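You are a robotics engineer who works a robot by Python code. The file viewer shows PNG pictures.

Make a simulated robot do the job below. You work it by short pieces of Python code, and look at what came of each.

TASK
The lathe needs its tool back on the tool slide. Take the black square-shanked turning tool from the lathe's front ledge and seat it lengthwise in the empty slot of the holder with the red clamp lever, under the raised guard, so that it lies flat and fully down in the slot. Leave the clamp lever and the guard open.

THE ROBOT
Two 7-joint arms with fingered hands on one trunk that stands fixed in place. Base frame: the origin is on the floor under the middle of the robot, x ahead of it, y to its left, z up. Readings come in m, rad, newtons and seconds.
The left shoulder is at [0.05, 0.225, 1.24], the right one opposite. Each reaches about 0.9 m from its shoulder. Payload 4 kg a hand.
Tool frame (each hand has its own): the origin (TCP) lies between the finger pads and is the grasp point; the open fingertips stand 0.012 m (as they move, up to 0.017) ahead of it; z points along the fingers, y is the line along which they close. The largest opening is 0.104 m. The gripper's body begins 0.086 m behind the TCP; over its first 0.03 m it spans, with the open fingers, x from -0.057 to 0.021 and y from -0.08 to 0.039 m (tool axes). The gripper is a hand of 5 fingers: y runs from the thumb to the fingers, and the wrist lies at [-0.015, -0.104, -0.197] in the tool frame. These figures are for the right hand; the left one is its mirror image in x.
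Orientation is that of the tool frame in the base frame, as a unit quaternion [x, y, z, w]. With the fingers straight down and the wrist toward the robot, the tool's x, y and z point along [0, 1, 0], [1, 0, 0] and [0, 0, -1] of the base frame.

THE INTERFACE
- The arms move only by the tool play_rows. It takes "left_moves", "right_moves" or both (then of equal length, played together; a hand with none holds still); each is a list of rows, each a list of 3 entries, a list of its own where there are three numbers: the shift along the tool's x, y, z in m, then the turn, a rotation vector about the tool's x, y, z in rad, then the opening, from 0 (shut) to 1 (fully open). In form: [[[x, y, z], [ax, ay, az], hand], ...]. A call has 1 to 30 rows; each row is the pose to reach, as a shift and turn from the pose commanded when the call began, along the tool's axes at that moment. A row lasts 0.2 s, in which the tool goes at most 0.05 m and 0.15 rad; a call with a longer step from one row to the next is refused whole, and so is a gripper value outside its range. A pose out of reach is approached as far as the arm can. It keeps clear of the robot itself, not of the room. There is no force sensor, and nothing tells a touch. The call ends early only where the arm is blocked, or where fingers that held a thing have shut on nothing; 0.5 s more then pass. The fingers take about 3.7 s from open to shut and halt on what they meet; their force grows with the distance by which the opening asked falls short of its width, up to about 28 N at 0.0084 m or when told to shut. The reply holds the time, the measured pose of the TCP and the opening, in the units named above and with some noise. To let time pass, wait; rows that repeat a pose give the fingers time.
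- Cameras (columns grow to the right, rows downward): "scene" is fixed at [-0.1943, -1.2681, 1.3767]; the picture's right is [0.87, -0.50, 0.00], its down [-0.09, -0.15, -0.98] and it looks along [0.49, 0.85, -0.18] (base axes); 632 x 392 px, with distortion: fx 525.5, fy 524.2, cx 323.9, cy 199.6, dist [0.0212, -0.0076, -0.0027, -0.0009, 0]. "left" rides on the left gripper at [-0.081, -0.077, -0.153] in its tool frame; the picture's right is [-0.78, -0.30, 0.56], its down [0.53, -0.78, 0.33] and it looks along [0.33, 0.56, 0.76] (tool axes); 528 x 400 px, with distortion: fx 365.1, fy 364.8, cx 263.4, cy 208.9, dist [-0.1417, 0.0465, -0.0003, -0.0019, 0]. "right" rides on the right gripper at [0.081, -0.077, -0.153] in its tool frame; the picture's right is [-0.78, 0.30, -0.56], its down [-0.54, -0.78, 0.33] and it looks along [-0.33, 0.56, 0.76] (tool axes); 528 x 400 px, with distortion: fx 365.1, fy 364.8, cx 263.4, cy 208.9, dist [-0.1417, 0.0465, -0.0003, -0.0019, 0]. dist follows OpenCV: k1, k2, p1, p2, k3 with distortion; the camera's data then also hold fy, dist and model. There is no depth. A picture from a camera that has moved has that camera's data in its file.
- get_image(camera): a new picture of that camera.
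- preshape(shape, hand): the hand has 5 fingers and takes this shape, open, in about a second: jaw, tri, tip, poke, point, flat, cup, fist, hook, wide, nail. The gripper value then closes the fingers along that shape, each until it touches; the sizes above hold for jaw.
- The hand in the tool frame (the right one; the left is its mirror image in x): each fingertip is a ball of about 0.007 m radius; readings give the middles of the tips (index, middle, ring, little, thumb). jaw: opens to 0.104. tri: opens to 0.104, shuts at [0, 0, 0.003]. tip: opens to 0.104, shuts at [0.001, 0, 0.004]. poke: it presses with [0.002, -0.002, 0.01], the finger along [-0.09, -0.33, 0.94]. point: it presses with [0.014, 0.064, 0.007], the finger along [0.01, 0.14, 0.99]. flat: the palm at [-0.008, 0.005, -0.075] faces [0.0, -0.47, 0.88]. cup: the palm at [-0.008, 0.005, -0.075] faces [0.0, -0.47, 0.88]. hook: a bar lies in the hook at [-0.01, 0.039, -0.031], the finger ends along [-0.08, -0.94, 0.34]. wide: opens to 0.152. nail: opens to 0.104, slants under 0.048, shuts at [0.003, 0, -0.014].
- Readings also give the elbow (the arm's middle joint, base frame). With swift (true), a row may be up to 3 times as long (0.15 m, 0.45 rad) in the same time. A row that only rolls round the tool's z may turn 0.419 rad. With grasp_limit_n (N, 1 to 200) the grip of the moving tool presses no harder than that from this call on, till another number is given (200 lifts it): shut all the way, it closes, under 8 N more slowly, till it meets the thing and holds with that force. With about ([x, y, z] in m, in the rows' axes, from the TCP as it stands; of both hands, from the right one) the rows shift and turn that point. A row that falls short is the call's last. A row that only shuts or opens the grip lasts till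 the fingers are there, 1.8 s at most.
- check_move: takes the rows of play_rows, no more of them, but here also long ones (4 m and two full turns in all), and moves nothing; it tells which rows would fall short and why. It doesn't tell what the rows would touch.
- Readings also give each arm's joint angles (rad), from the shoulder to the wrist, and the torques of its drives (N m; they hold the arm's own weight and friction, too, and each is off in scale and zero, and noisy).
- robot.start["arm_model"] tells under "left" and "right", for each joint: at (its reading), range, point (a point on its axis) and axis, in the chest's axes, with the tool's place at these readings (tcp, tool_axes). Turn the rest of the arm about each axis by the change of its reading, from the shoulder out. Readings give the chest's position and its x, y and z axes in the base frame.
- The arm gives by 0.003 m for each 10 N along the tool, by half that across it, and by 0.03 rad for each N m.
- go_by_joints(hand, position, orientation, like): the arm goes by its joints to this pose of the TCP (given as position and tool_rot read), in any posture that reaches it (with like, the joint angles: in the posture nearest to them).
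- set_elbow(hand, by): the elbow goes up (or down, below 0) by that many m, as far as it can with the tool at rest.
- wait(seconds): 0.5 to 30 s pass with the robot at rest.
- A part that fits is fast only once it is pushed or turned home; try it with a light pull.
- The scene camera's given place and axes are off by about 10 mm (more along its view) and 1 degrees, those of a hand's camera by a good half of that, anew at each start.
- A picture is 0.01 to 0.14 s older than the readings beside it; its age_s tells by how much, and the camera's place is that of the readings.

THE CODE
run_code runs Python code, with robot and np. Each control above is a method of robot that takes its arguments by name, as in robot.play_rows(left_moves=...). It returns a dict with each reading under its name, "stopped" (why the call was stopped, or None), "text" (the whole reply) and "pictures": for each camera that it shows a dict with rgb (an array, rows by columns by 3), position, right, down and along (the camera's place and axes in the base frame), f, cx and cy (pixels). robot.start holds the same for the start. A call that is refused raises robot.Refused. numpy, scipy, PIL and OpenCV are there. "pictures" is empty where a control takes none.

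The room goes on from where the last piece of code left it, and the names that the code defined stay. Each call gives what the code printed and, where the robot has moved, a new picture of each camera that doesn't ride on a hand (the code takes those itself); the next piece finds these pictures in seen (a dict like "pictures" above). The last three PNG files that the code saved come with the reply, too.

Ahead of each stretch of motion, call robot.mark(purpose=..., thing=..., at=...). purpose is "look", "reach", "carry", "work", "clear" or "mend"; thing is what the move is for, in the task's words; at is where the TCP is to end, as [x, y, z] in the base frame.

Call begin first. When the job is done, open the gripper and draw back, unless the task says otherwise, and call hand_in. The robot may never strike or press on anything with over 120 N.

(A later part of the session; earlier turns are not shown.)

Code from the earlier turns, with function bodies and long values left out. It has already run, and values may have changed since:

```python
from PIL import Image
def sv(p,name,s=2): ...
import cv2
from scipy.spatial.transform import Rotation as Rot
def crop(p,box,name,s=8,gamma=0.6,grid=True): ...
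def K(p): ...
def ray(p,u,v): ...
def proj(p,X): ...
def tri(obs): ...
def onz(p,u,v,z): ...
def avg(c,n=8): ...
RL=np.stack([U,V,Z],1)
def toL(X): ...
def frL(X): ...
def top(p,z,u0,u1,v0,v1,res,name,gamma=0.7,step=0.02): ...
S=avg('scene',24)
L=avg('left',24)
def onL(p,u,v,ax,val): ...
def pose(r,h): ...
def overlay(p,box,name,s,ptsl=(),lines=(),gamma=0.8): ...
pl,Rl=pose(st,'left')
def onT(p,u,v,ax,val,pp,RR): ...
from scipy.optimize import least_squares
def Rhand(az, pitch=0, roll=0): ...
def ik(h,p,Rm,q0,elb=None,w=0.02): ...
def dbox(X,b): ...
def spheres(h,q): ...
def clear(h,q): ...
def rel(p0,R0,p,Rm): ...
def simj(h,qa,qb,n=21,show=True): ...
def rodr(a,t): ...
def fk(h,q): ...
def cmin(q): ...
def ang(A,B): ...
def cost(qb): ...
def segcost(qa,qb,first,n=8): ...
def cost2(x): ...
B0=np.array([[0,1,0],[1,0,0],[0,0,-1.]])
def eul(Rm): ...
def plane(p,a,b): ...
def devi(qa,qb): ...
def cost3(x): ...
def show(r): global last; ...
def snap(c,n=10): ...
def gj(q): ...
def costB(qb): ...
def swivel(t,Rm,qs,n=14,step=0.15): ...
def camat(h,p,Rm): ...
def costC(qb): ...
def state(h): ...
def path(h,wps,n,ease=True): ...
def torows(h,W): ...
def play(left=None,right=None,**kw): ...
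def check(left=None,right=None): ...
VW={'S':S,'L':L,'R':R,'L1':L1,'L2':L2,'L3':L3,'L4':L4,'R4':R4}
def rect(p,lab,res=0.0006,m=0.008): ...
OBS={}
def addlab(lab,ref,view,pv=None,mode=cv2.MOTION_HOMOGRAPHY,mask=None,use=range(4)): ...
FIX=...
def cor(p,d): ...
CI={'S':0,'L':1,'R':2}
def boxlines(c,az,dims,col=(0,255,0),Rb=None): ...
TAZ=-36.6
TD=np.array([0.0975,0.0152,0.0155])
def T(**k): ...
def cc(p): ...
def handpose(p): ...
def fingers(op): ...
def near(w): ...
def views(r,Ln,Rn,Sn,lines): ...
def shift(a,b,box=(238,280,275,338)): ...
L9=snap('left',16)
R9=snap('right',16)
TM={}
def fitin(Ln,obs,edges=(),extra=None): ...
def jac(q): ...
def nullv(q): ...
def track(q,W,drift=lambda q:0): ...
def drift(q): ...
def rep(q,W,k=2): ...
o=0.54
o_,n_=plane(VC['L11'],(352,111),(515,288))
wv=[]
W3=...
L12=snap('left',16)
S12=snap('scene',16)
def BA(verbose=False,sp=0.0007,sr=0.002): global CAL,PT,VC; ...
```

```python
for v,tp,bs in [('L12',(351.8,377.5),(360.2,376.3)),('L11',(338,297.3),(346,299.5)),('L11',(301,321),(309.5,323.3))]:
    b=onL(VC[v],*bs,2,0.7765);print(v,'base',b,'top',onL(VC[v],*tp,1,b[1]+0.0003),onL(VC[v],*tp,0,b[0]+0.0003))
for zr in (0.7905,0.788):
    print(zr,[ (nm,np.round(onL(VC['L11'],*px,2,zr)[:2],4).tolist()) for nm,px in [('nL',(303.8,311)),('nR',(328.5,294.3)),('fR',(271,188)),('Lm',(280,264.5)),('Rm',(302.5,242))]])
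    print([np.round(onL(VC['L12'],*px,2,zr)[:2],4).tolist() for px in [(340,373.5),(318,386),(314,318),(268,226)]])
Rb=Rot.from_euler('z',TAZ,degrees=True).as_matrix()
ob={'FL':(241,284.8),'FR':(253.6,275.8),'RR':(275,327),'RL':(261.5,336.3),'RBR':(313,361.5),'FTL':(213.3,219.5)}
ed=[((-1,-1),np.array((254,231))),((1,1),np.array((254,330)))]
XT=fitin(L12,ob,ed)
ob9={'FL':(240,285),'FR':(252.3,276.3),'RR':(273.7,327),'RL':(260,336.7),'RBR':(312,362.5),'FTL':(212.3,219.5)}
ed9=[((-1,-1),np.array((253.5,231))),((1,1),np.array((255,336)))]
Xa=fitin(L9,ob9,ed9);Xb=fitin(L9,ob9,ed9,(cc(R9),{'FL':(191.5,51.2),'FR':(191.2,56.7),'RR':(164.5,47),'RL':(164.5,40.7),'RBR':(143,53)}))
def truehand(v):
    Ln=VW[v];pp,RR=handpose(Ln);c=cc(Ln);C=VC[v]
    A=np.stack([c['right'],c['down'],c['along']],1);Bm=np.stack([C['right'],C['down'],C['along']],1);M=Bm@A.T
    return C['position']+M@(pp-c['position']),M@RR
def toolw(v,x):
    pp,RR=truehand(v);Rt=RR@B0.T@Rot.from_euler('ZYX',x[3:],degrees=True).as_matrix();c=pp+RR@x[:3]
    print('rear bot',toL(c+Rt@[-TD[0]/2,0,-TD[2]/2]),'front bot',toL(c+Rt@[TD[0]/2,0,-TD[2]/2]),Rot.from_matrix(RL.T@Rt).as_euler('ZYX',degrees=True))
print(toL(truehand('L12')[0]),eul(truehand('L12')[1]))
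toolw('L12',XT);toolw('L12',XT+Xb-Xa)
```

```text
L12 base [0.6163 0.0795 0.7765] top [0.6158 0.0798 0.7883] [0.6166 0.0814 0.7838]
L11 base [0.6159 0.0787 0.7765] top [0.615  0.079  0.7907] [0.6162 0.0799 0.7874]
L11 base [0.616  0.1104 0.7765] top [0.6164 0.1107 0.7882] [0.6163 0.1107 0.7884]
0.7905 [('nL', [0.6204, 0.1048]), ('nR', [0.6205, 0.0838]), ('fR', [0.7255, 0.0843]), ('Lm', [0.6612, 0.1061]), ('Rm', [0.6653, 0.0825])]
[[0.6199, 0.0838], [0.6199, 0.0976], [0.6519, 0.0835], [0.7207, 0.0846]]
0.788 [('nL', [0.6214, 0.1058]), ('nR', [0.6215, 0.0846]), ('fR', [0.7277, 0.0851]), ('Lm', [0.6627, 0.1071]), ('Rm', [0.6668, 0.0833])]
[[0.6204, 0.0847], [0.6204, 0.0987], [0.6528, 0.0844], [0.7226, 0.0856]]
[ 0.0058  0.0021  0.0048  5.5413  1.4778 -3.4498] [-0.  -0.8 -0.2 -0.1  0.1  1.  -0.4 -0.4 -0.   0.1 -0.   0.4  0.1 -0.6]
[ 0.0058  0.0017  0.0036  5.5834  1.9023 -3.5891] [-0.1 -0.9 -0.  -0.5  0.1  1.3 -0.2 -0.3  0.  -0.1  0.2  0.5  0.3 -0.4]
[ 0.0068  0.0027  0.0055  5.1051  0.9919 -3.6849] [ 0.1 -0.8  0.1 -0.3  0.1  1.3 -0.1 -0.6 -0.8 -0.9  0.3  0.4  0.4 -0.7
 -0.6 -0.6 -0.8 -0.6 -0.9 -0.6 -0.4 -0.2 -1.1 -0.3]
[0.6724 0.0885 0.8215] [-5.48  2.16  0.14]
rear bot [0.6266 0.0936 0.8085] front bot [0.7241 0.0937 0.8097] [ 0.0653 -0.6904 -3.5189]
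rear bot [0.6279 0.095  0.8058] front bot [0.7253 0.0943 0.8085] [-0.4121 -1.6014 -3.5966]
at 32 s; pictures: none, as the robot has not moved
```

```python
s0=state('left');tg=s0+[-0.0025,0.001,-0.0185,0.1,-1.0,0.3]
r=play(path('left',[list(tg)+[o]],6));L13=snap('left',16);S13=snap('scene',16);print(shift(L12,L13))
def blob(p,guess,rad):
    x,y=np.round(guess).astype(int);k=int(rad*1.6)+2;a=p['rgb'][y-k:y+k+1,x-k:x+k+1].mean(2);a=cv2.resize(a,None,fx=6,fy=6,interpolation=cv2.INTER_CUBIC)
    bg=np.median(np.concatenate([a[0],a[-1],a[:,0],a[:,-1]]));lo=np.percentile(a,8);m=(a<(bg+lo)/2).astype(np.uint8)
    cs=cv2.findContours(m,cv2.RETR_EXTERNAL,cv2.CHAIN_APPROX_NONE)[0];cs=[c for c in cs if len(c)>40]
    c=min(cs,key=lambda c:np.linalg.norm(c[:,0].mean(0)-a.shape[0]/2));M=cv2.moments(cv2.convexHull(c))
    return np.array([M['m10'],M['m01']])/M['m00']/6+0.5/6-0.5+[x-k,y-k]
c13=cc(L13)
for k,rad in (('scrFR',10),('scrBR',7)):
    g=proj(c13,PT[k])[0];print(k,g,blob(L13,g,rad),blob(L12,OBS[k]['L12'],rad))
sv(L13,'a.png');crop(S13,(255,220,315,300),'b.png',12);crop(L13,(170,130,350,400),'c.png',4,gamma=0.55)
print(toL(handpose(L13)[0]),eul(handpose(L13)[1]))
```

```text
t 33.6 stopped None
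left [0.6681 0.0902 0.8043] [-5.56  1.13  0.6 ] open 0.0915 q [ 0.45  0.63 -0.56  1.57  0.3  -1.16  0.76] el [0.3207 0.3372 0.987 ]
right [ 0.4492 -0.561   1.1912] [29.84  0.15 -0.07] open 0.1037 q [ 1.84  1.04 -1.54  1.24  2.   -1.33 -0.64] el [ 0.056  -0.5665  1.292 ]
tips [[-0.0063, 0.0388, 0.0051], [0.0112, 0.0551, 0.0044], [0.0267, 0.0442, 0.0009], [0.0429, 0.0446, -0.0138], [0.0001, -0.055, 0.0032]] ('head', 17, np.float64(0.008))
(0.999, array([-0.0172, -0.1156], dtype=float32))
scrFR [394.5151 318.8142] [396.143  320.9695] [406.9368 330.8432]
scrBR [294.5505 162.3319] [295.4695 163.0196] [309.8946 179.2125]
[0.6684 0.0887 0.8052] [-5.63  1.1   0.61]
at 34 s; pictures: scene, a.png, b.png, c.png
```

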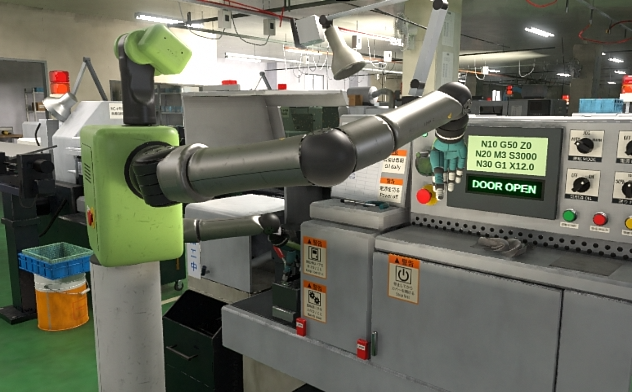

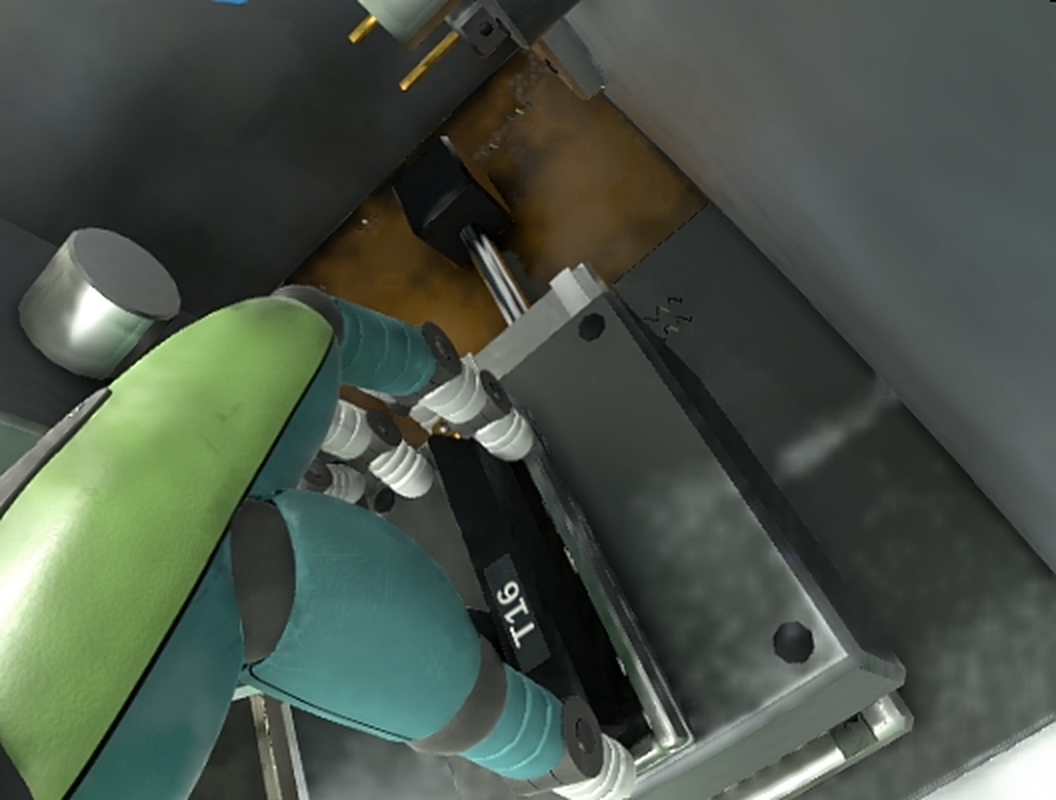

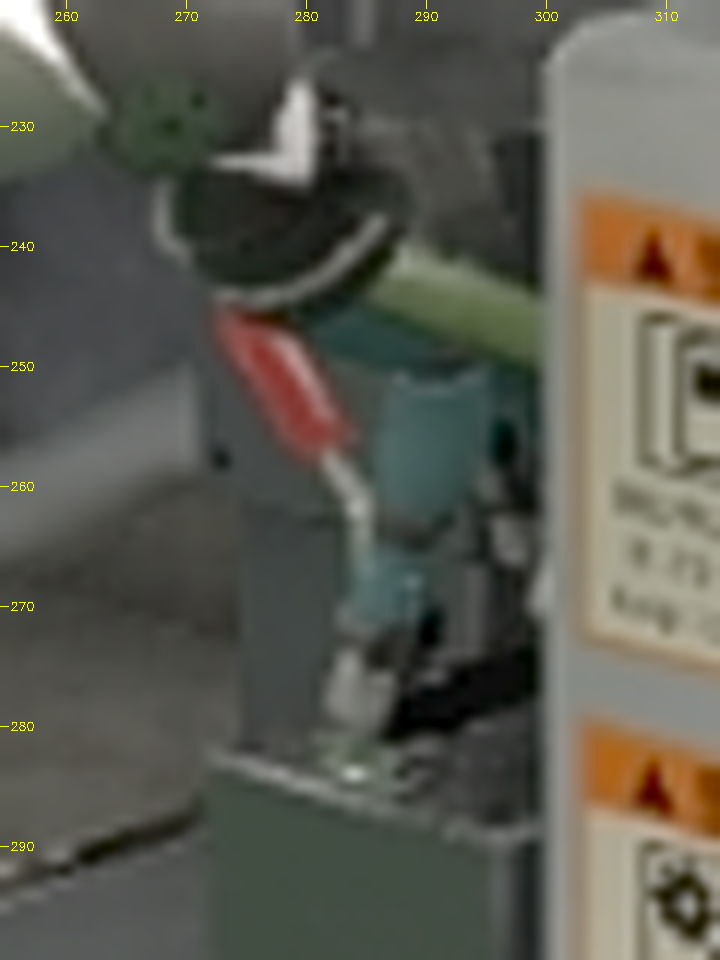

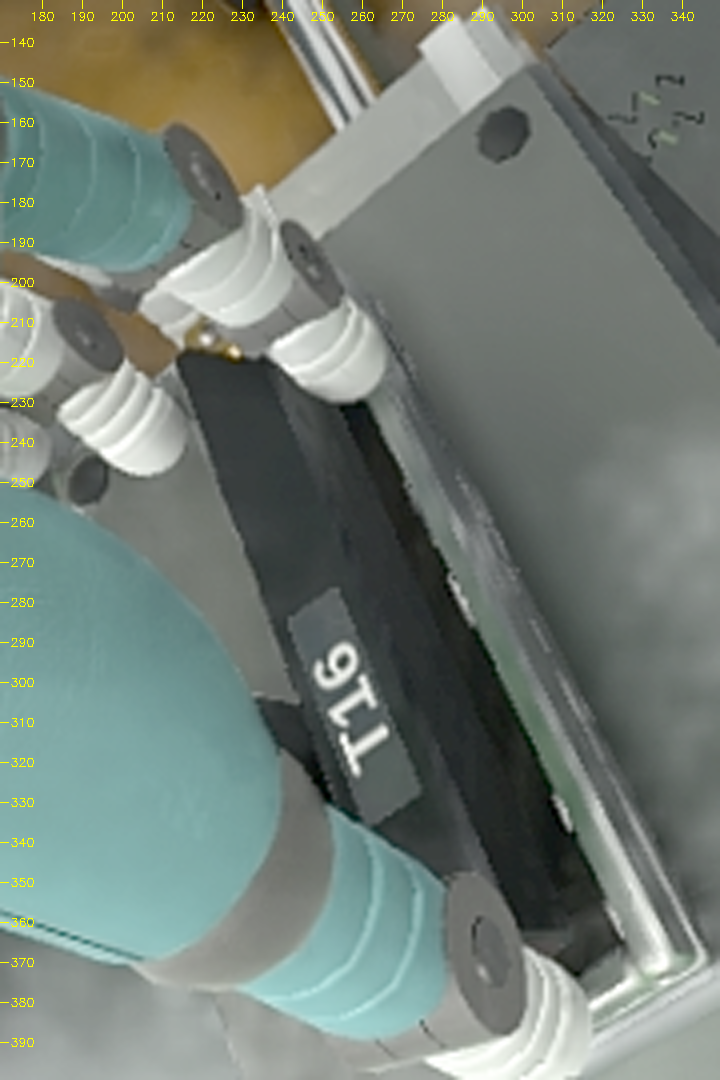

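```python
def locate(name,Ln,extra={}):
    c=cc(Ln);ob_={k:blob(Ln,proj(c,PT[k])[0],rad) for k,rad in (('scrFR',10),('scrBR',7))};ob_.update(extra)
    f=lambda d:np.concatenate([(proj(cor(c,d),PT[k])[0]-v)/0.3 for k,v in ob_.items()]+[d/([0.001]*3+[0.003]*3)])
    s=least_squares(f,np.zeros(6),x_scale=0.001);VW[name]=Ln;VC[name]=cor(c,s.x);pp,RR=truehand(name);print(name,toL(pp),eul(RR),np.round(s.fun,1),ob_)
locate('L13',L13,{'scrBL':(191.3,249)})
toolw('L13',XT);toolw('L13',XT+Xb-Xa)
SL=boxlines((0.6742,0.0953,0.788),0,np.array([0.107,0.0225,0.0]),(0,255,255))
def toollines(v,x,col=(0,255,0)):
    pp,RR=truehand(v);Rt=RR@B0.T@Rot.from_euler('ZYX',x[3:],degrees=True).as_matrix();return boxlines(toL(pp+RR@x[:3]),0,TD,col,Rt)
overlay(VC['L13'],(170,170,360,400),'a.png',5,lines=SL+toollines('L13',XT),gamma=0.5)
```

```text
L13 [0.6695 0.089  0.8045] [-5.47  1.12  0.45] [-0.7 -0.3  0.1 -1.   0.7  1.5 -0.6 -0.5  1.4 -0.2  0.3 -1.3] {'scrFR': array([396.143 , 320.9695]), 'scrBR': array([295.4695, 163.0196]), 'scrBL': (191.3, 249)}
rear bot [0.6235 0.0942 0.7923] front bot [0.721  0.0943 0.7917] [ 0.0853  0.3238 -3.1065]
rear bot [0.6248 0.0956 0.7896] front bot [0.7222 0.0949 0.7906] [-0.3985 -0.5837 -3.1927]
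at 34 s; pictures: a.png
```

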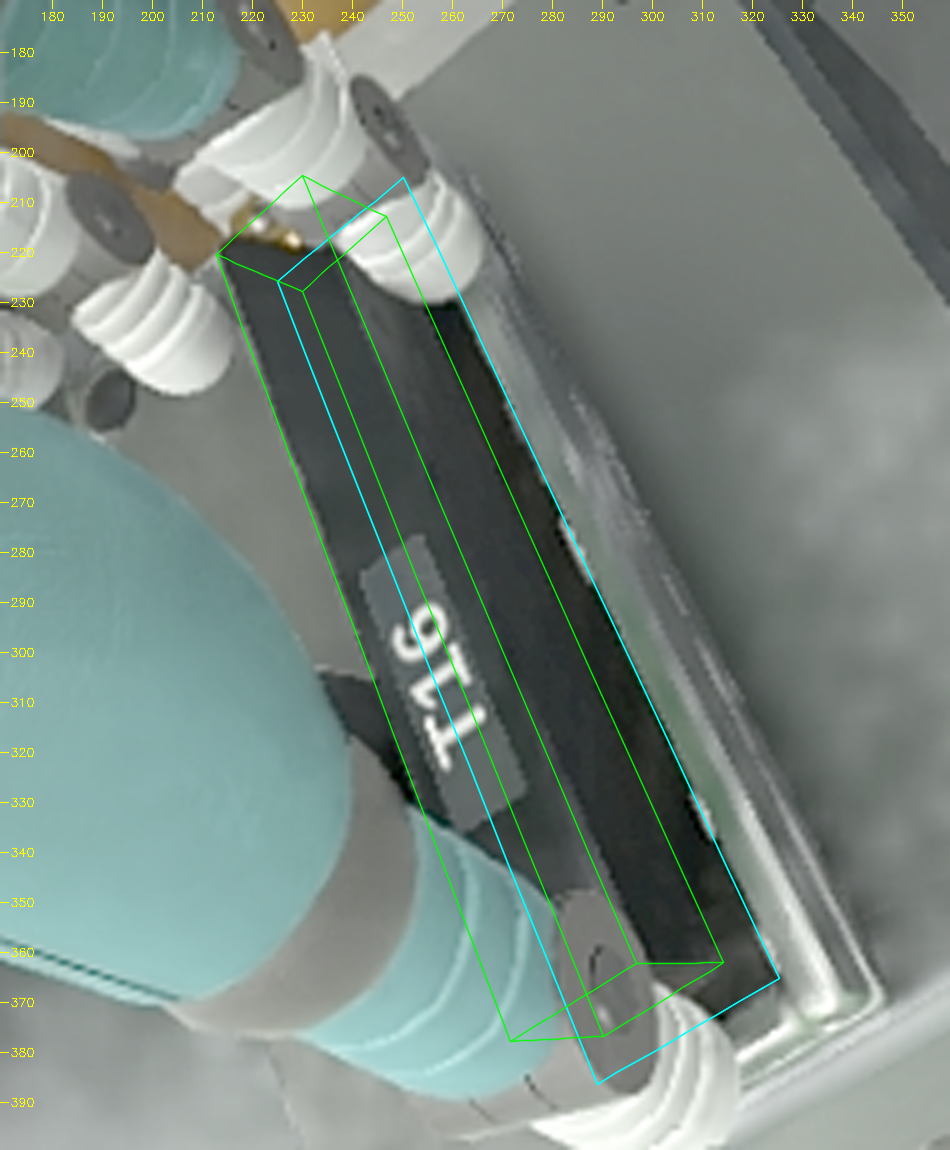

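```python
s0=state('left');tg=s0+[0.0005,0.0003,-0.005,0,0,0]
r=play(path('left',[list(tg)+[o]],3));L14=snap('left',16);S14=snap('scene',16);print(shift(L13,L14))
locate('L14',L14);toolw('L14',XT);toolw('L14',XT+Xb-Xa);print(r['left_joint torques'])
overlay(VC['L14'],(170,170,360,400),'a.png',5,lines=SL+toollines('L14',XT),gamma=0.5);crop(S14,(255,220,315,300),'b.png',12)
```

```text
t 34.5 stopped None
left [0.6691 0.0896 0.8052] [-5.72  1.6   0.38] open 0.0903 q [ 0.44  0.63 -0.56  1.57  0.3  -1.14  0.76] el [0.319  0.3387 0.9854]
right [ 0.4491 -0.5608  1.1898] [29.84  0.15 -0.07] open 0.1037 q [ 1.84  1.04 -1.54  1.24  2.   -1.33 -0.64] el [ 0.056  -0.5665  1.292 ]
tips [[-0.0061, 0.038, 0.0058], [0.0112, 0.0551, 0.0044], [0.0267, 0.0442, 0.0009], [0.0429, 0.0446, -0.0138], [0.0001, -0.055, 0.0032]] ('head', 17, np.float64(0.01))
(0.998, array([0.1343, 0.1846], dtype=float32))
L14 [0.6706 0.0889 0.8043] [-5.69  1.66  0.5 ] [-0.2 -0.2  0.2  0.2 -0.6 -0.8  1.2  0.4 -0.3  0.1] {'scrFR': array([397.0307, 322.8218]), 'scrBR': array([296.0928, 164.5292])}
rear bot [0.6247 0.0942 0.7917] front bot [0.7222 0.094  0.7921] [-0.1395 -0.2265 -3.1177]
rear bot [0.6259 0.0956 0.789 ] front bot [0.7234 0.0945 0.791 ] [-0.6232 -1.1341 -3.1993]
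[9.54, 7.09, 4.48, 3.72, -0.52, 0.04, -0.03]
at 34 s; pictures: scene, a.png, b.png
```

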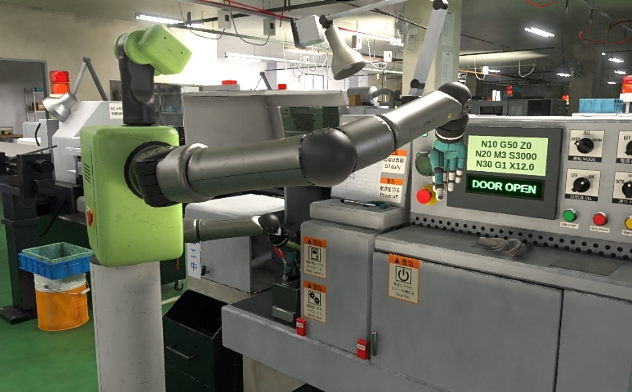

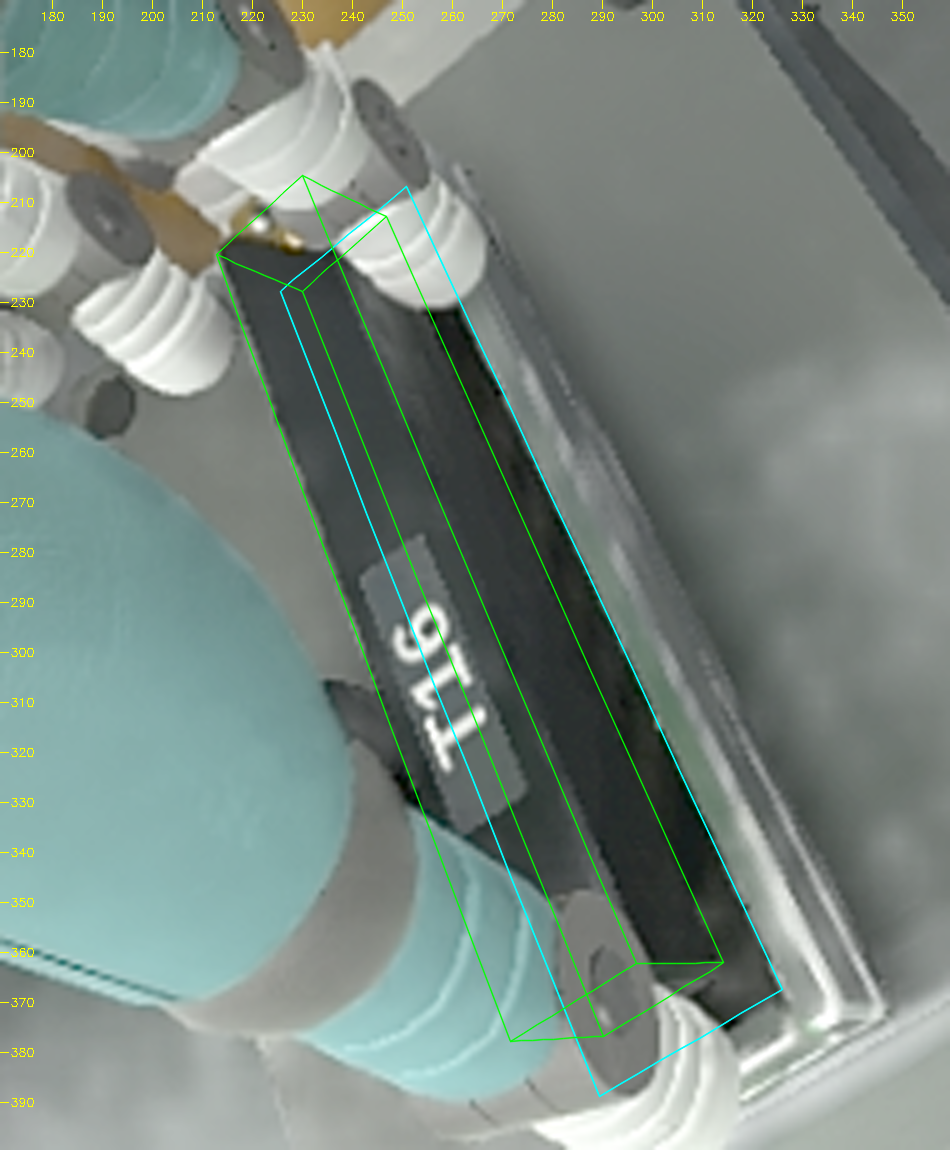

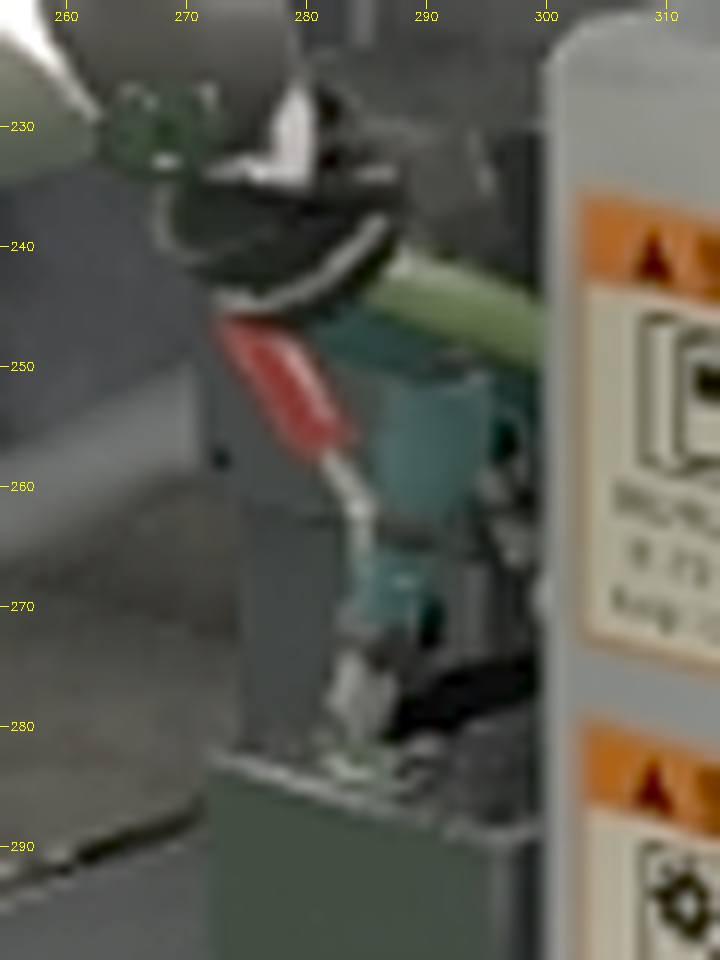

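```python
s0=state('left');tg=s0+[0,0,0.004,0,0,0]
W=np.array([list(s0+(tg-s0)*a)+[b] for a,b in [(0.6,0.54),(1,0.56),(1,0.585),(1,0.61),(1,0.635),(1,0.66),(1,0.69),(1,0.73),(1,0.78)]])
r=play(W);L15=snap('left',16);S15=snap('scene',16)
locate('L15',L15)
SEAT=boxlines((0.674,0.0953,0.780+TD[2]/2),0,TD)
overlay(VC['L15'],(170,150,360,400),'a.png',5,lines=SL,gamma=0.5);crop(S15,(255,220,315,300),'b.png',12);overlay(VC['L15'],(170,150,360,400),'c.png',4,lines=SEAT,gamma=0.5)
```

```text
t 42.7 stopped None
left [0.6689 0.0905 0.8044] [-5.56  1.13  0.6 ] open 0.1185 q [ 0.45  0.63 -0.56  1.57  0.3  -1.15  0.76] el [0.3182 0.3372 0.9875]
right [ 0.4495 -0.5606  1.1896] [29.84  0.15 -0.07] open 0.1037 q [ 1.84  1.04 -1.54  1.24  2.   -1.33 -0.64] el [ 0.056  -0.5665  1.292 ]
tips [[-0.0059, 0.0651, -0.0012], [0.0122, 0.0665, -0.0004], [0.0277, 0.0677, -0.0035], [0.0433, 0.0639, -0.0237], [0.0, -0.0665, -0.0021]] ('head', 17, np.float64(0.009))
L15 [0.6702 0.0899 0.804 ] [-5.65  1.19  0.67] [-0.2 -0.3  0.2  0.3 -0.4 -0.4  1.1  0.1 -0.2  0.1] {'scrFR': array([398.1543, 320.5644]), 'scrBR': array([296.2422, 162.0907])}
at 43 s; pictures: scene, a.png, b.png, c.png
```

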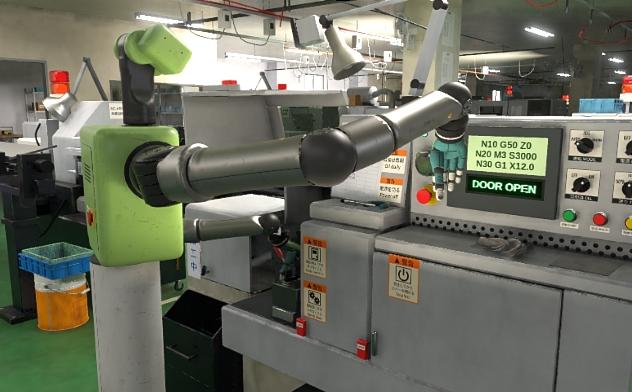

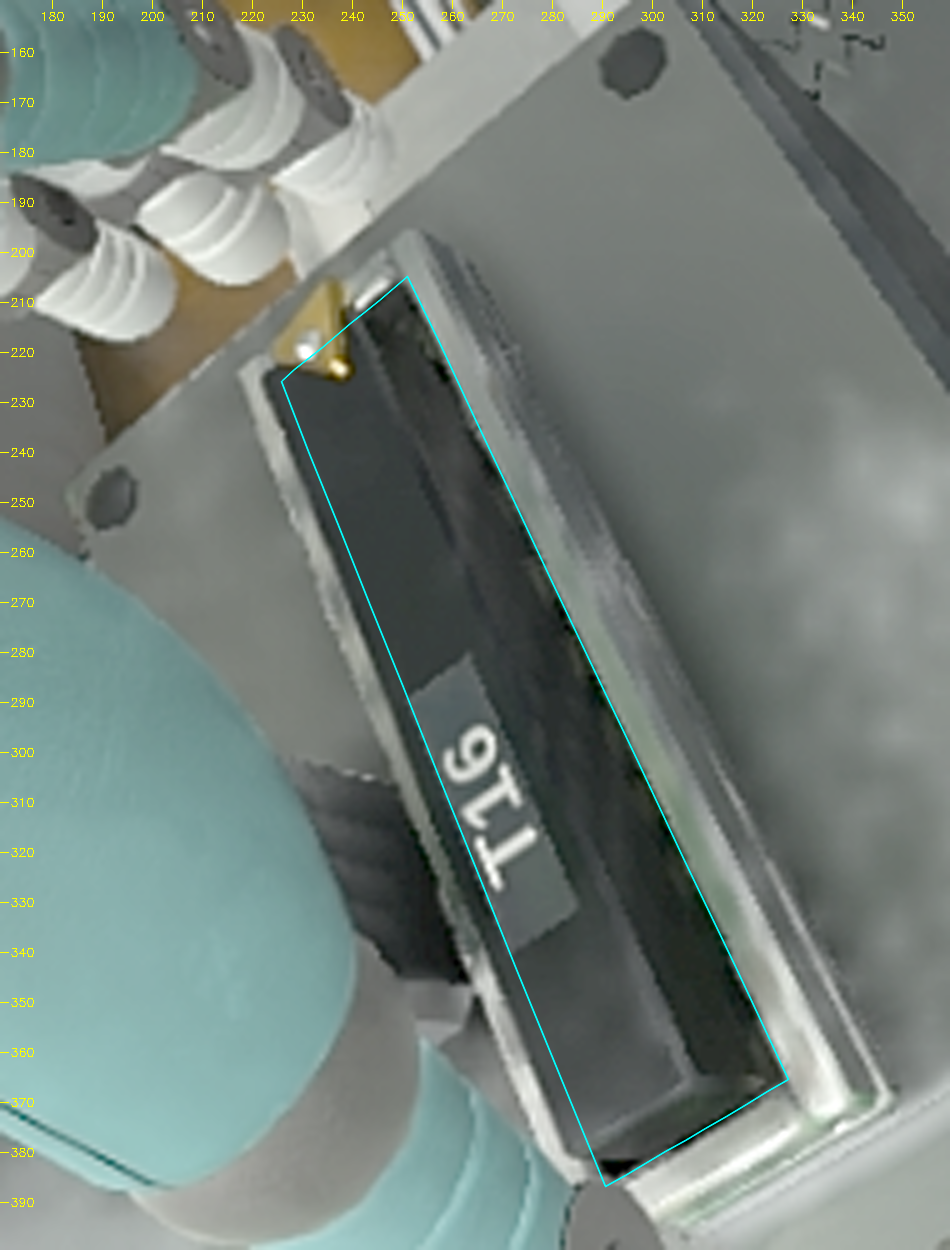

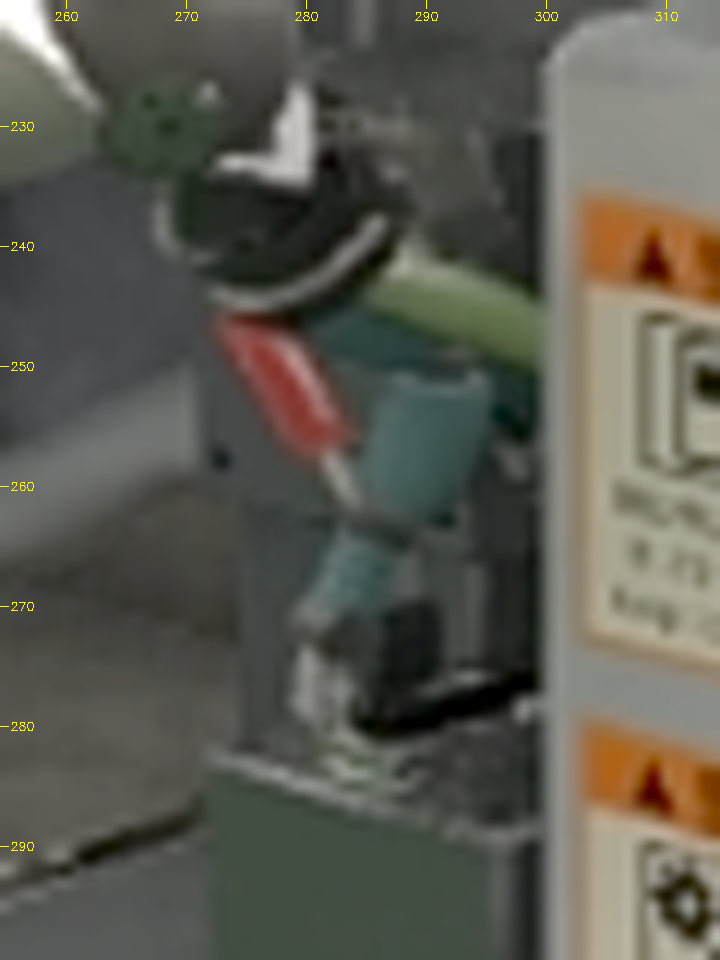

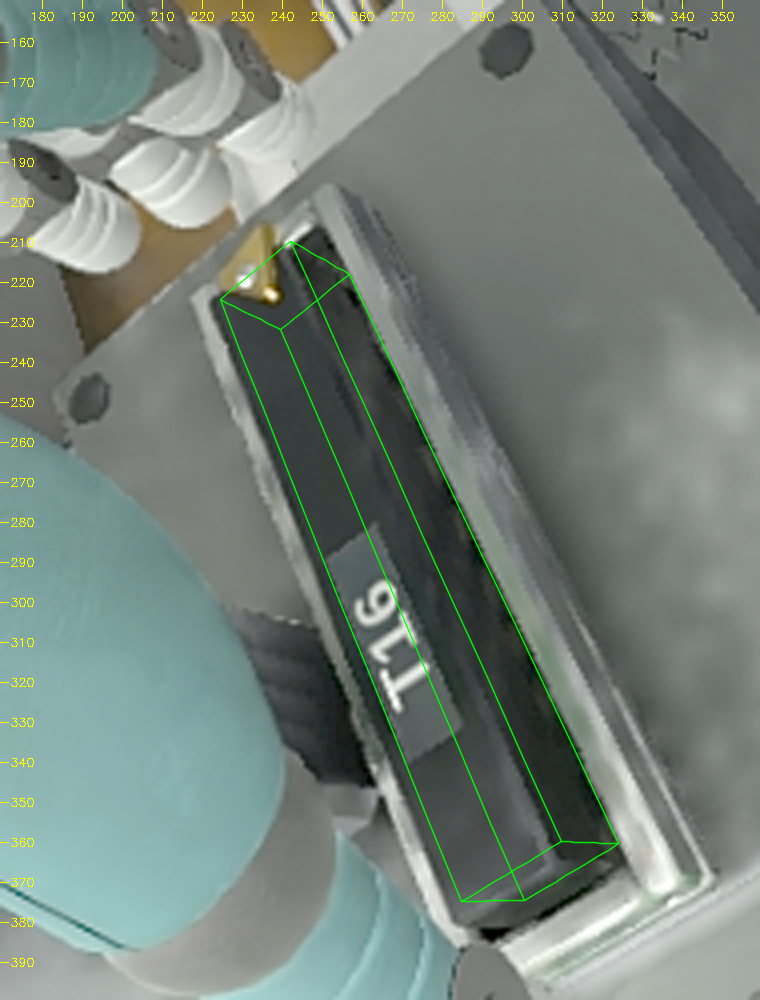

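```python
TM['RTR']=np.array([-TD[0]+0.001,-TD[1]+0.001,TD[2]-0.001])/2;TM['RTL']=np.array([-TD[0]+0.001,TD[1]-0.001,TD[2]-0.001])/2
ob15={'FTL':(222.3,224.3),'FL':(251.3,288.5),'FR':(263.5,280),'RR':(285,331),'RL':(271.5,340),'RTR':(308,366),'RTL':(282,380),'RBR':(321.5,365.5)}
X15=fitin(L15,ob15);toolw('L15',X15)
X15b=fitin(L15,{k:v for k,v in ob15.items() if k in ob});toolw('L15',X15b)
toolw('L13',fitin(L13,ob))
crop(L15,(262,335,352,400),'a.png',12,gamma=0.45);crop(L15,(205,185,285,250),'b.png',12,gamma=0.45)
overlay(cc(S15),(270,262,305,292),'c.png',24,lines=SEAT+SL,gamma=0.6)
```

```text
[ 0.0042 -0.0005  0.01    5.5622  2.063  -0.4469] [-0.  -0.  -0.6 -0.4  0.2  0.1  0.8  1.  -0.3 -0.3 -1.  -0.6  0.7 -0.3
  0.3  0.6]
rear bot [0.6215 0.0943 0.7869] front bot [0.7189 0.0942 0.7856] [-0.0708  0.8171  0.1007]
[ 0.0046 -0.      0.0109  5.4275  1.8777 -1.6358] [ 0.2  0.2 -0.5 -0.4 -0.   0.1  0.4  0.8 -0.3 -0.5  0.2 -0.2]
rear bot [0.622  0.0946 0.7859] front bot [0.7195 0.0942 0.7848] [-0.2072  0.6331 -1.0852]
[ 0.0059  0.0023  0.0051  5.5053  1.2888 -3.4904] [ 0.1 -0.8 -0.1 -0.1  0.3  1.  -0.2 -0.4  0.  -0.1 -0.   0.4]
rear bot [0.6237 0.0943 0.7918] front bot [0.7212 0.0944 0.7916] [ 0.0481  0.1351 -3.1464]
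at 43 s; pictures: a.png, b.png, c.png
```

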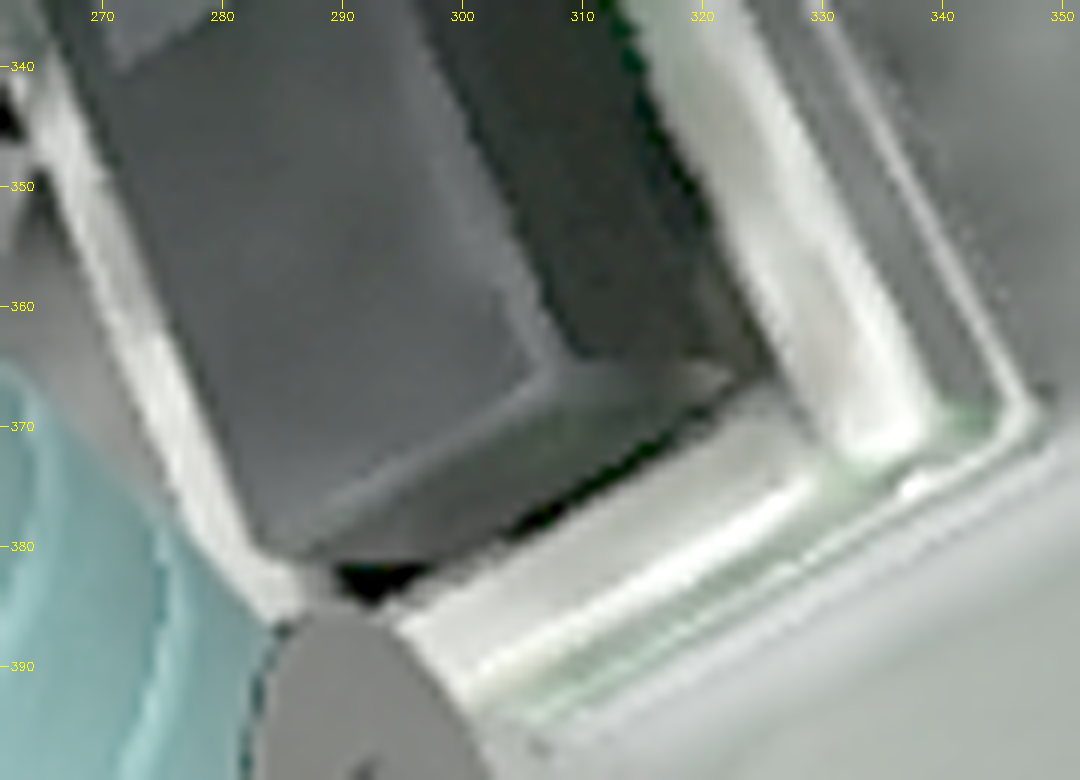

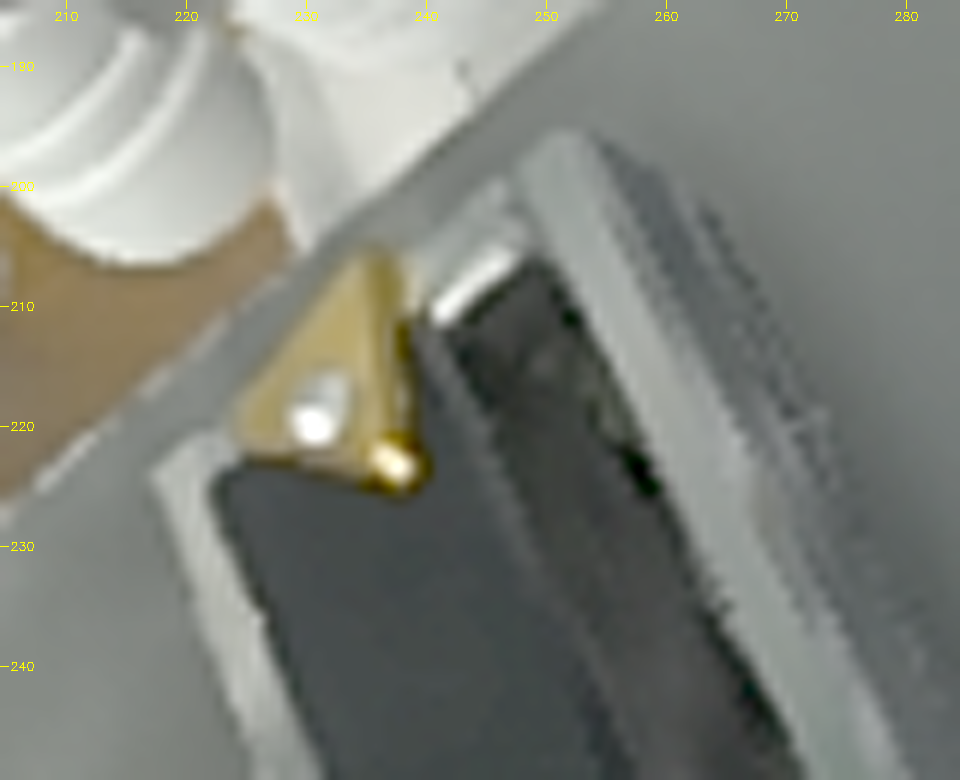

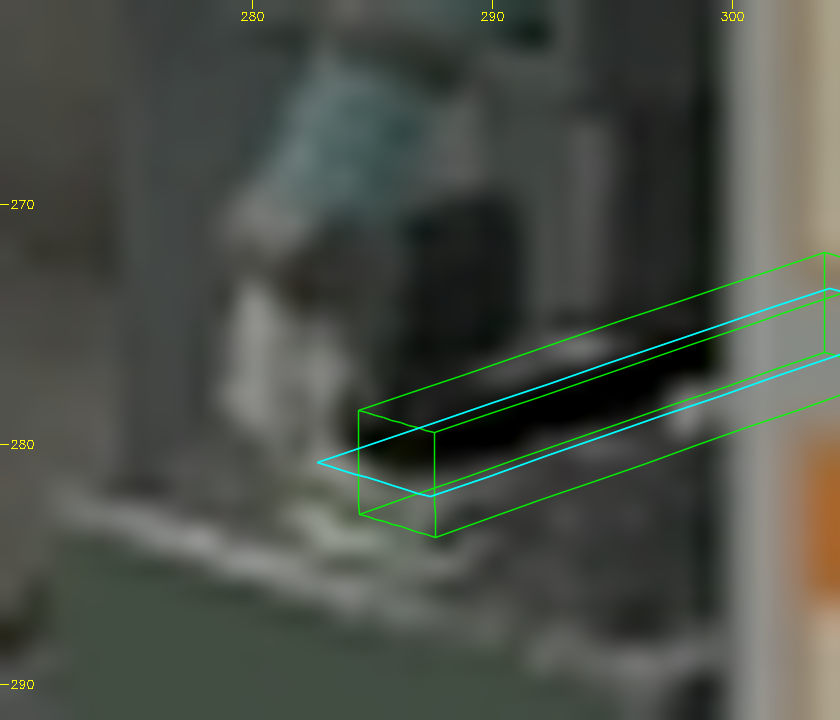

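```python
robot.mark(purpose='clear',thing='black square-shanked turning tool',at=[float(v) for v in frL((0.49,0.09,0.895))])
W4=path('left',[(0.665,0.0895,0.835,-5.4,1,0,0.78),(0.635,0.089,0.877,-5.4,3,0,0.78),(0.57,0.09,0.89,-5.4,3,0,0.78),(0.49,0.09,0.895,-5.4,3,0,0.78)],15)
Q=rep(np.array(last['left_joint angles']),W4,3)
if check(W4):
    r=play(W4);L16=snap('left',16);S16=snap('scene',16);R16=snap('right')
    sv(L16,'a.png');crop(S16,(266,240,306,295),'b.png',18,gamma=0.7)
    q=proj(cc(L16),frL((0.674,0.095,0.79)))[0].astype(int);crop(L16,(q[0]-70,q[1]-65,q[0]+80,q[1]+65),'c.png',8,gamma=0.55)
```

```text
[ 0.665  0.09   0.834 -5.4    0.975  0.001] [ 0.46  0.65 -0.54  1.64  0.34 -1.23  0.76] [0.322 0.342 0.993] ('head', 17, np.float64(0.01))
[ 0.637  0.089  0.876 -5.4    2.991  0.   ] [ 0.43  0.71 -0.51  1.83  0.33 -1.33  0.81] [0.315 0.361 0.999] ('head', 17, np.float64(0.016))
[ 0.577  0.09   0.889 -5.4    3.     0.   ] [ 0.32  0.76 -0.49  2.05  0.3  -1.43  0.9 ] [0.291 0.385 0.998] ('gside', 10, np.float64(0.056))
[ 0.523  0.09   0.894 -5.4    3.     0.   ] [ 0.22  0.8  -0.5   2.23  0.25 -1.51  0.99] [0.269 0.402 0.998] ('gside', 11, np.float64(0.073))
[ 0.49   0.09   0.895 -5.4    3.     0.   ] [ 0.17  0.83 -0.53  2.32  0.21 -1.54  1.06] [0.26  0.413 1.002] ('gside', 11, np.float64(0.083))
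every row is in reach
t 46.2 stopped None
left [0.4924 0.0893 0.8963] [-5.56  3.46  0.24] open 0.1185 q [ 0.17  0.82 -0.52  2.31  0.21 -1.54  1.04] el [0.2581 0.4106 0.9987]
right [ 0.4496 -0.5607  1.1896] [29.84  0.15 -0.07] open 0.1037 q [ 1.84  1.04 -1.54  1.24  2.   -1.33 -0.64] el [ 0.056  -0.5665  1.292 ]
tips [[-0.0059, 0.0651, -0.0012], [0.0122, 0.0665, -0.0004], [0.0277, 0.0677, -0.0035], [0.0433, 0.0628, -0.0229], [-0.0005, -0.0663, -0.0021]] ('gside', 11, np.float64(0.084))
at 46 s; pictures: scene, a.png, b.png, c.png
```

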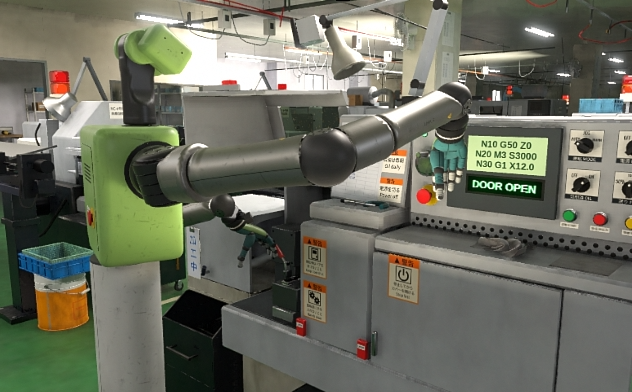

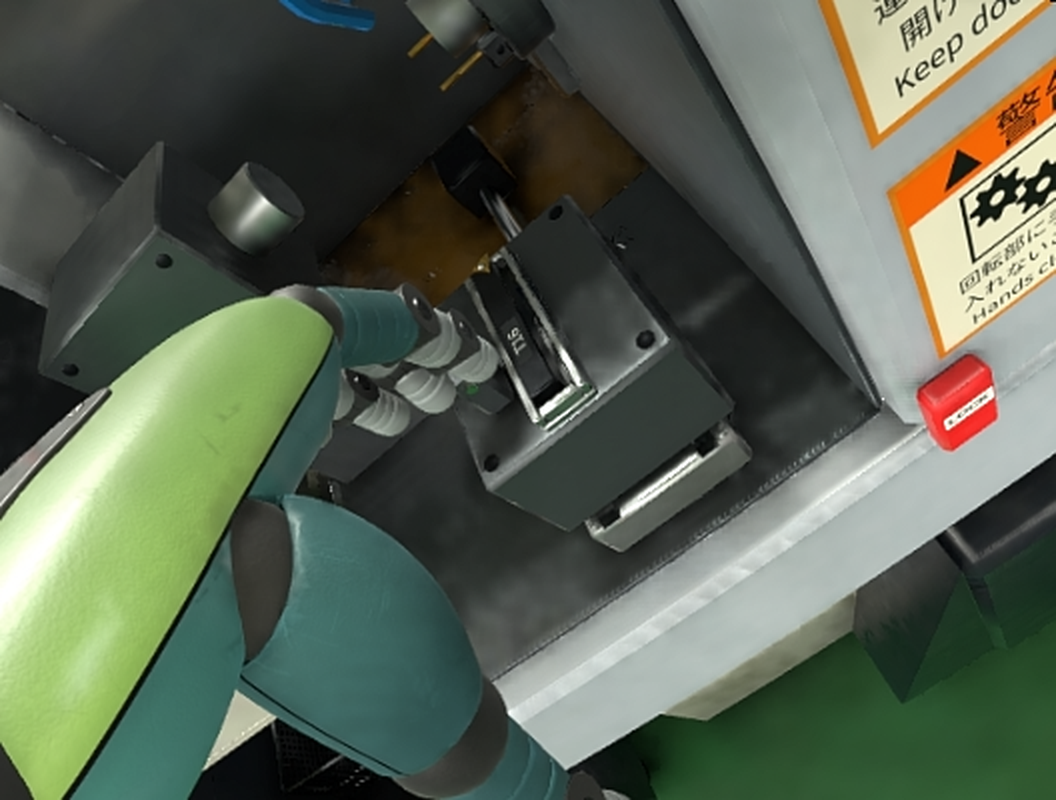

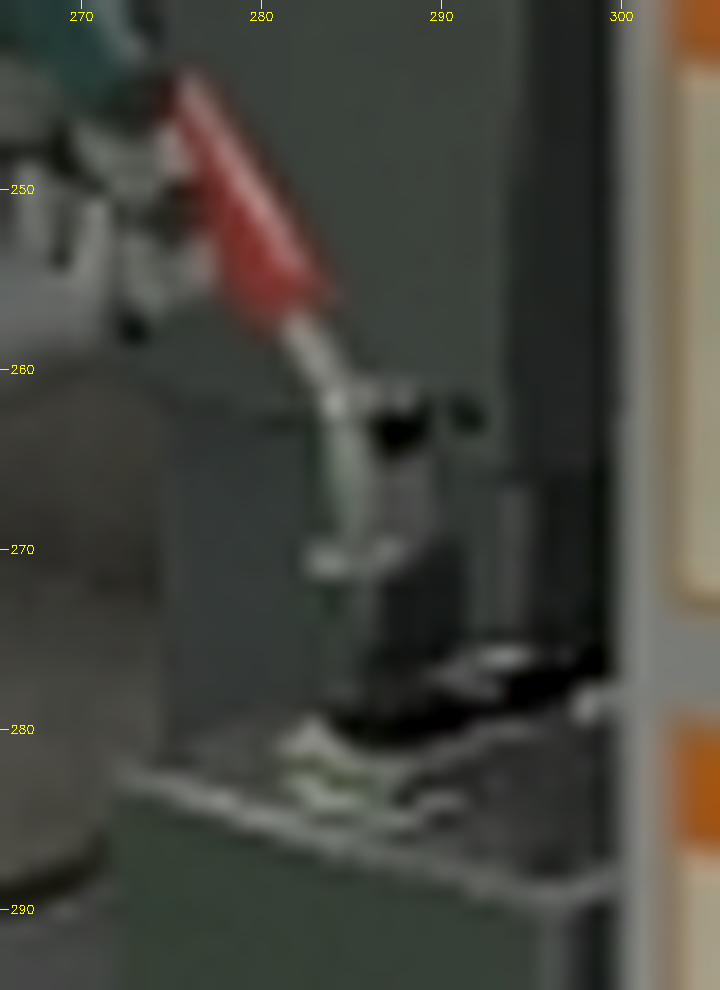

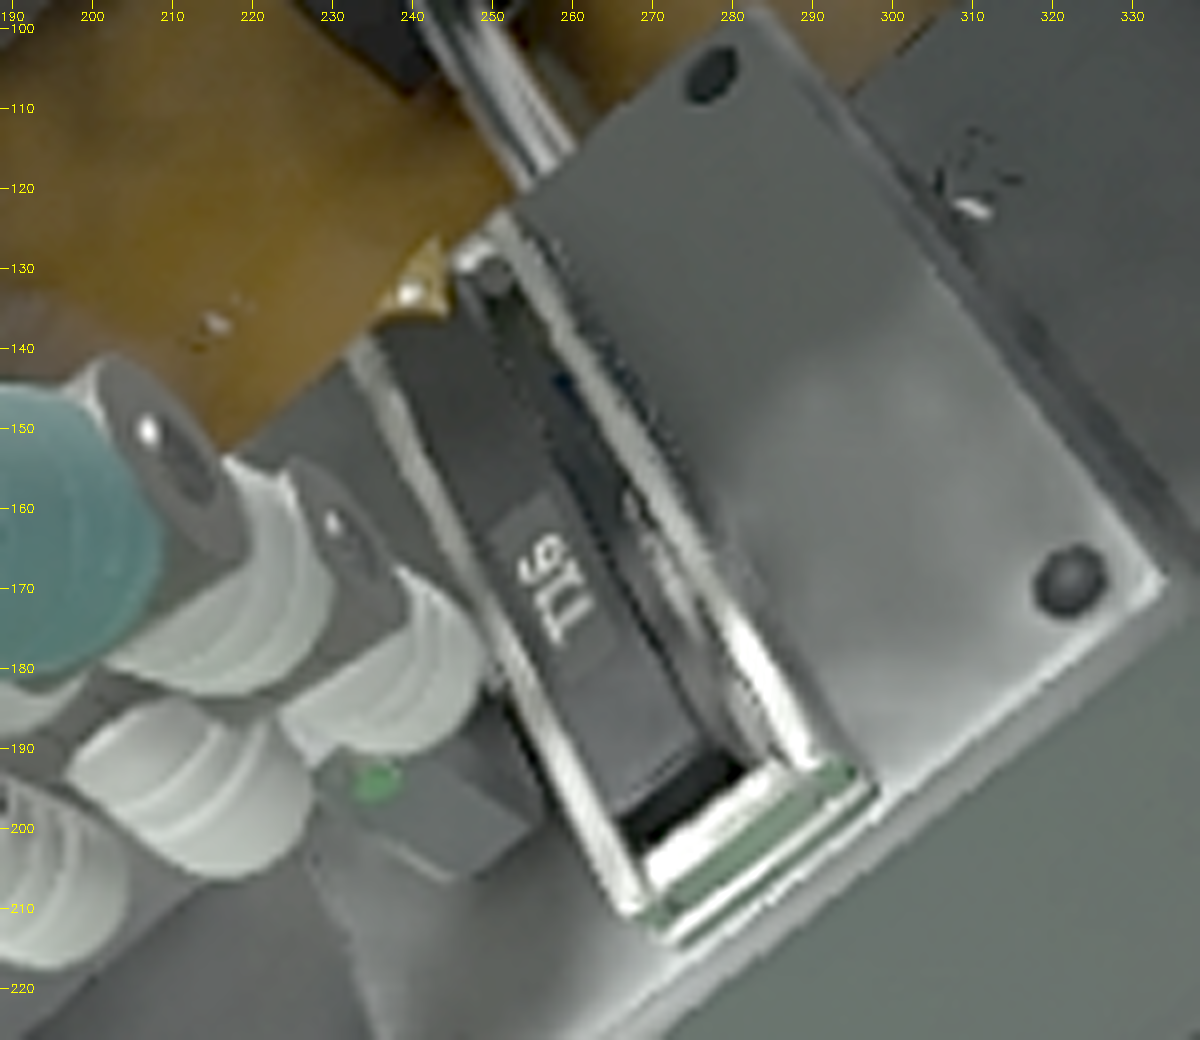

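```python
locate('L16',L16,{'scrFR':(322.2,169.2),'scrBR':(277.5,105.8),'scrFL':(245.3,231)})
for k,(a,b) in {'tool rear TR':((308,366),(277,188.3)),'tool rear TL':((282,380),(265,199.3)),'tool front TL':((222.3,224.3),(234.3,137.8)),'label FR':((263.5,280),(256.5,157.5)),'label RR':((285,331),(266,176)),'label RL':((271.5,340),(259.3,182)),'label FL':((251.3,288.5),(250,163.3)),
 'rim near R':((339,372),(292,191.7)),'rim far R':((252,195),(251.7,122.3)),'rim far L':((217,224),(231.3,139.5))}.items(): print(k,*T(L15=a,L16=b))
Image.fromarray(np.vstack([cv2.resize(p['rgb'][80:300,170:632],None,fx=2.4,fy=2.4,interpolation=cv2.INTER_CUBIC) for p in (S,S16)])).save('a.png')
sv(R16,'b.png')
```

```text
L16 [0.4931 0.0903 0.8939] [-5.53  3.48  0.19] [ 0.5  0.3 -0.3 -0.  -0.1 -0.3  0.5  0.1 -0.1  0.   0.3  0.1] {'scrFR': (322.2, 169.2), 'scrBR': (277.5, 105.8), 'scrFL': (245.3, 231)}
tool rear TR [0.6225 0.0883 0.7982] [[0.6, -0.1], [-0.3, 0.1]]
tool rear TL [0.6235 0.1046 0.7958] [[1.0, -0.1], [-0.5, 0.1]]
tool front TL [0.7238 0.1043 0.7962] [[-0.6, -0.0], [0.3, 0.0]]
label FR [0.6728 0.0918 0.7983] [[0.1, -0.0], [-0.1, 0.0]]
label RR [0.6421 0.0914 0.7998] [[-0.0, 0.0], [0.0, -0.0]]
label RL [0.6422 0.1004 0.7993] [[0.0, -0.0], [-0.0, 0.0]]
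label FL [0.6736 0.1012 0.7972] [[0.1, -0.0], [-0.0, 0.0]]
rim near R [0.615  0.0794 0.7898] [[0.2, -0.0], [-0.1, 0.0]]
rim far R [0.731  0.0795 0.791 ] [[-0.2, 0.0], [0.1, -0.0]]
rim far L [0.7301 0.1099 0.7924] [[-0.4, -0.0], [0.2, 0.0]]
at 46 s; pictures: a.png, b.png
```

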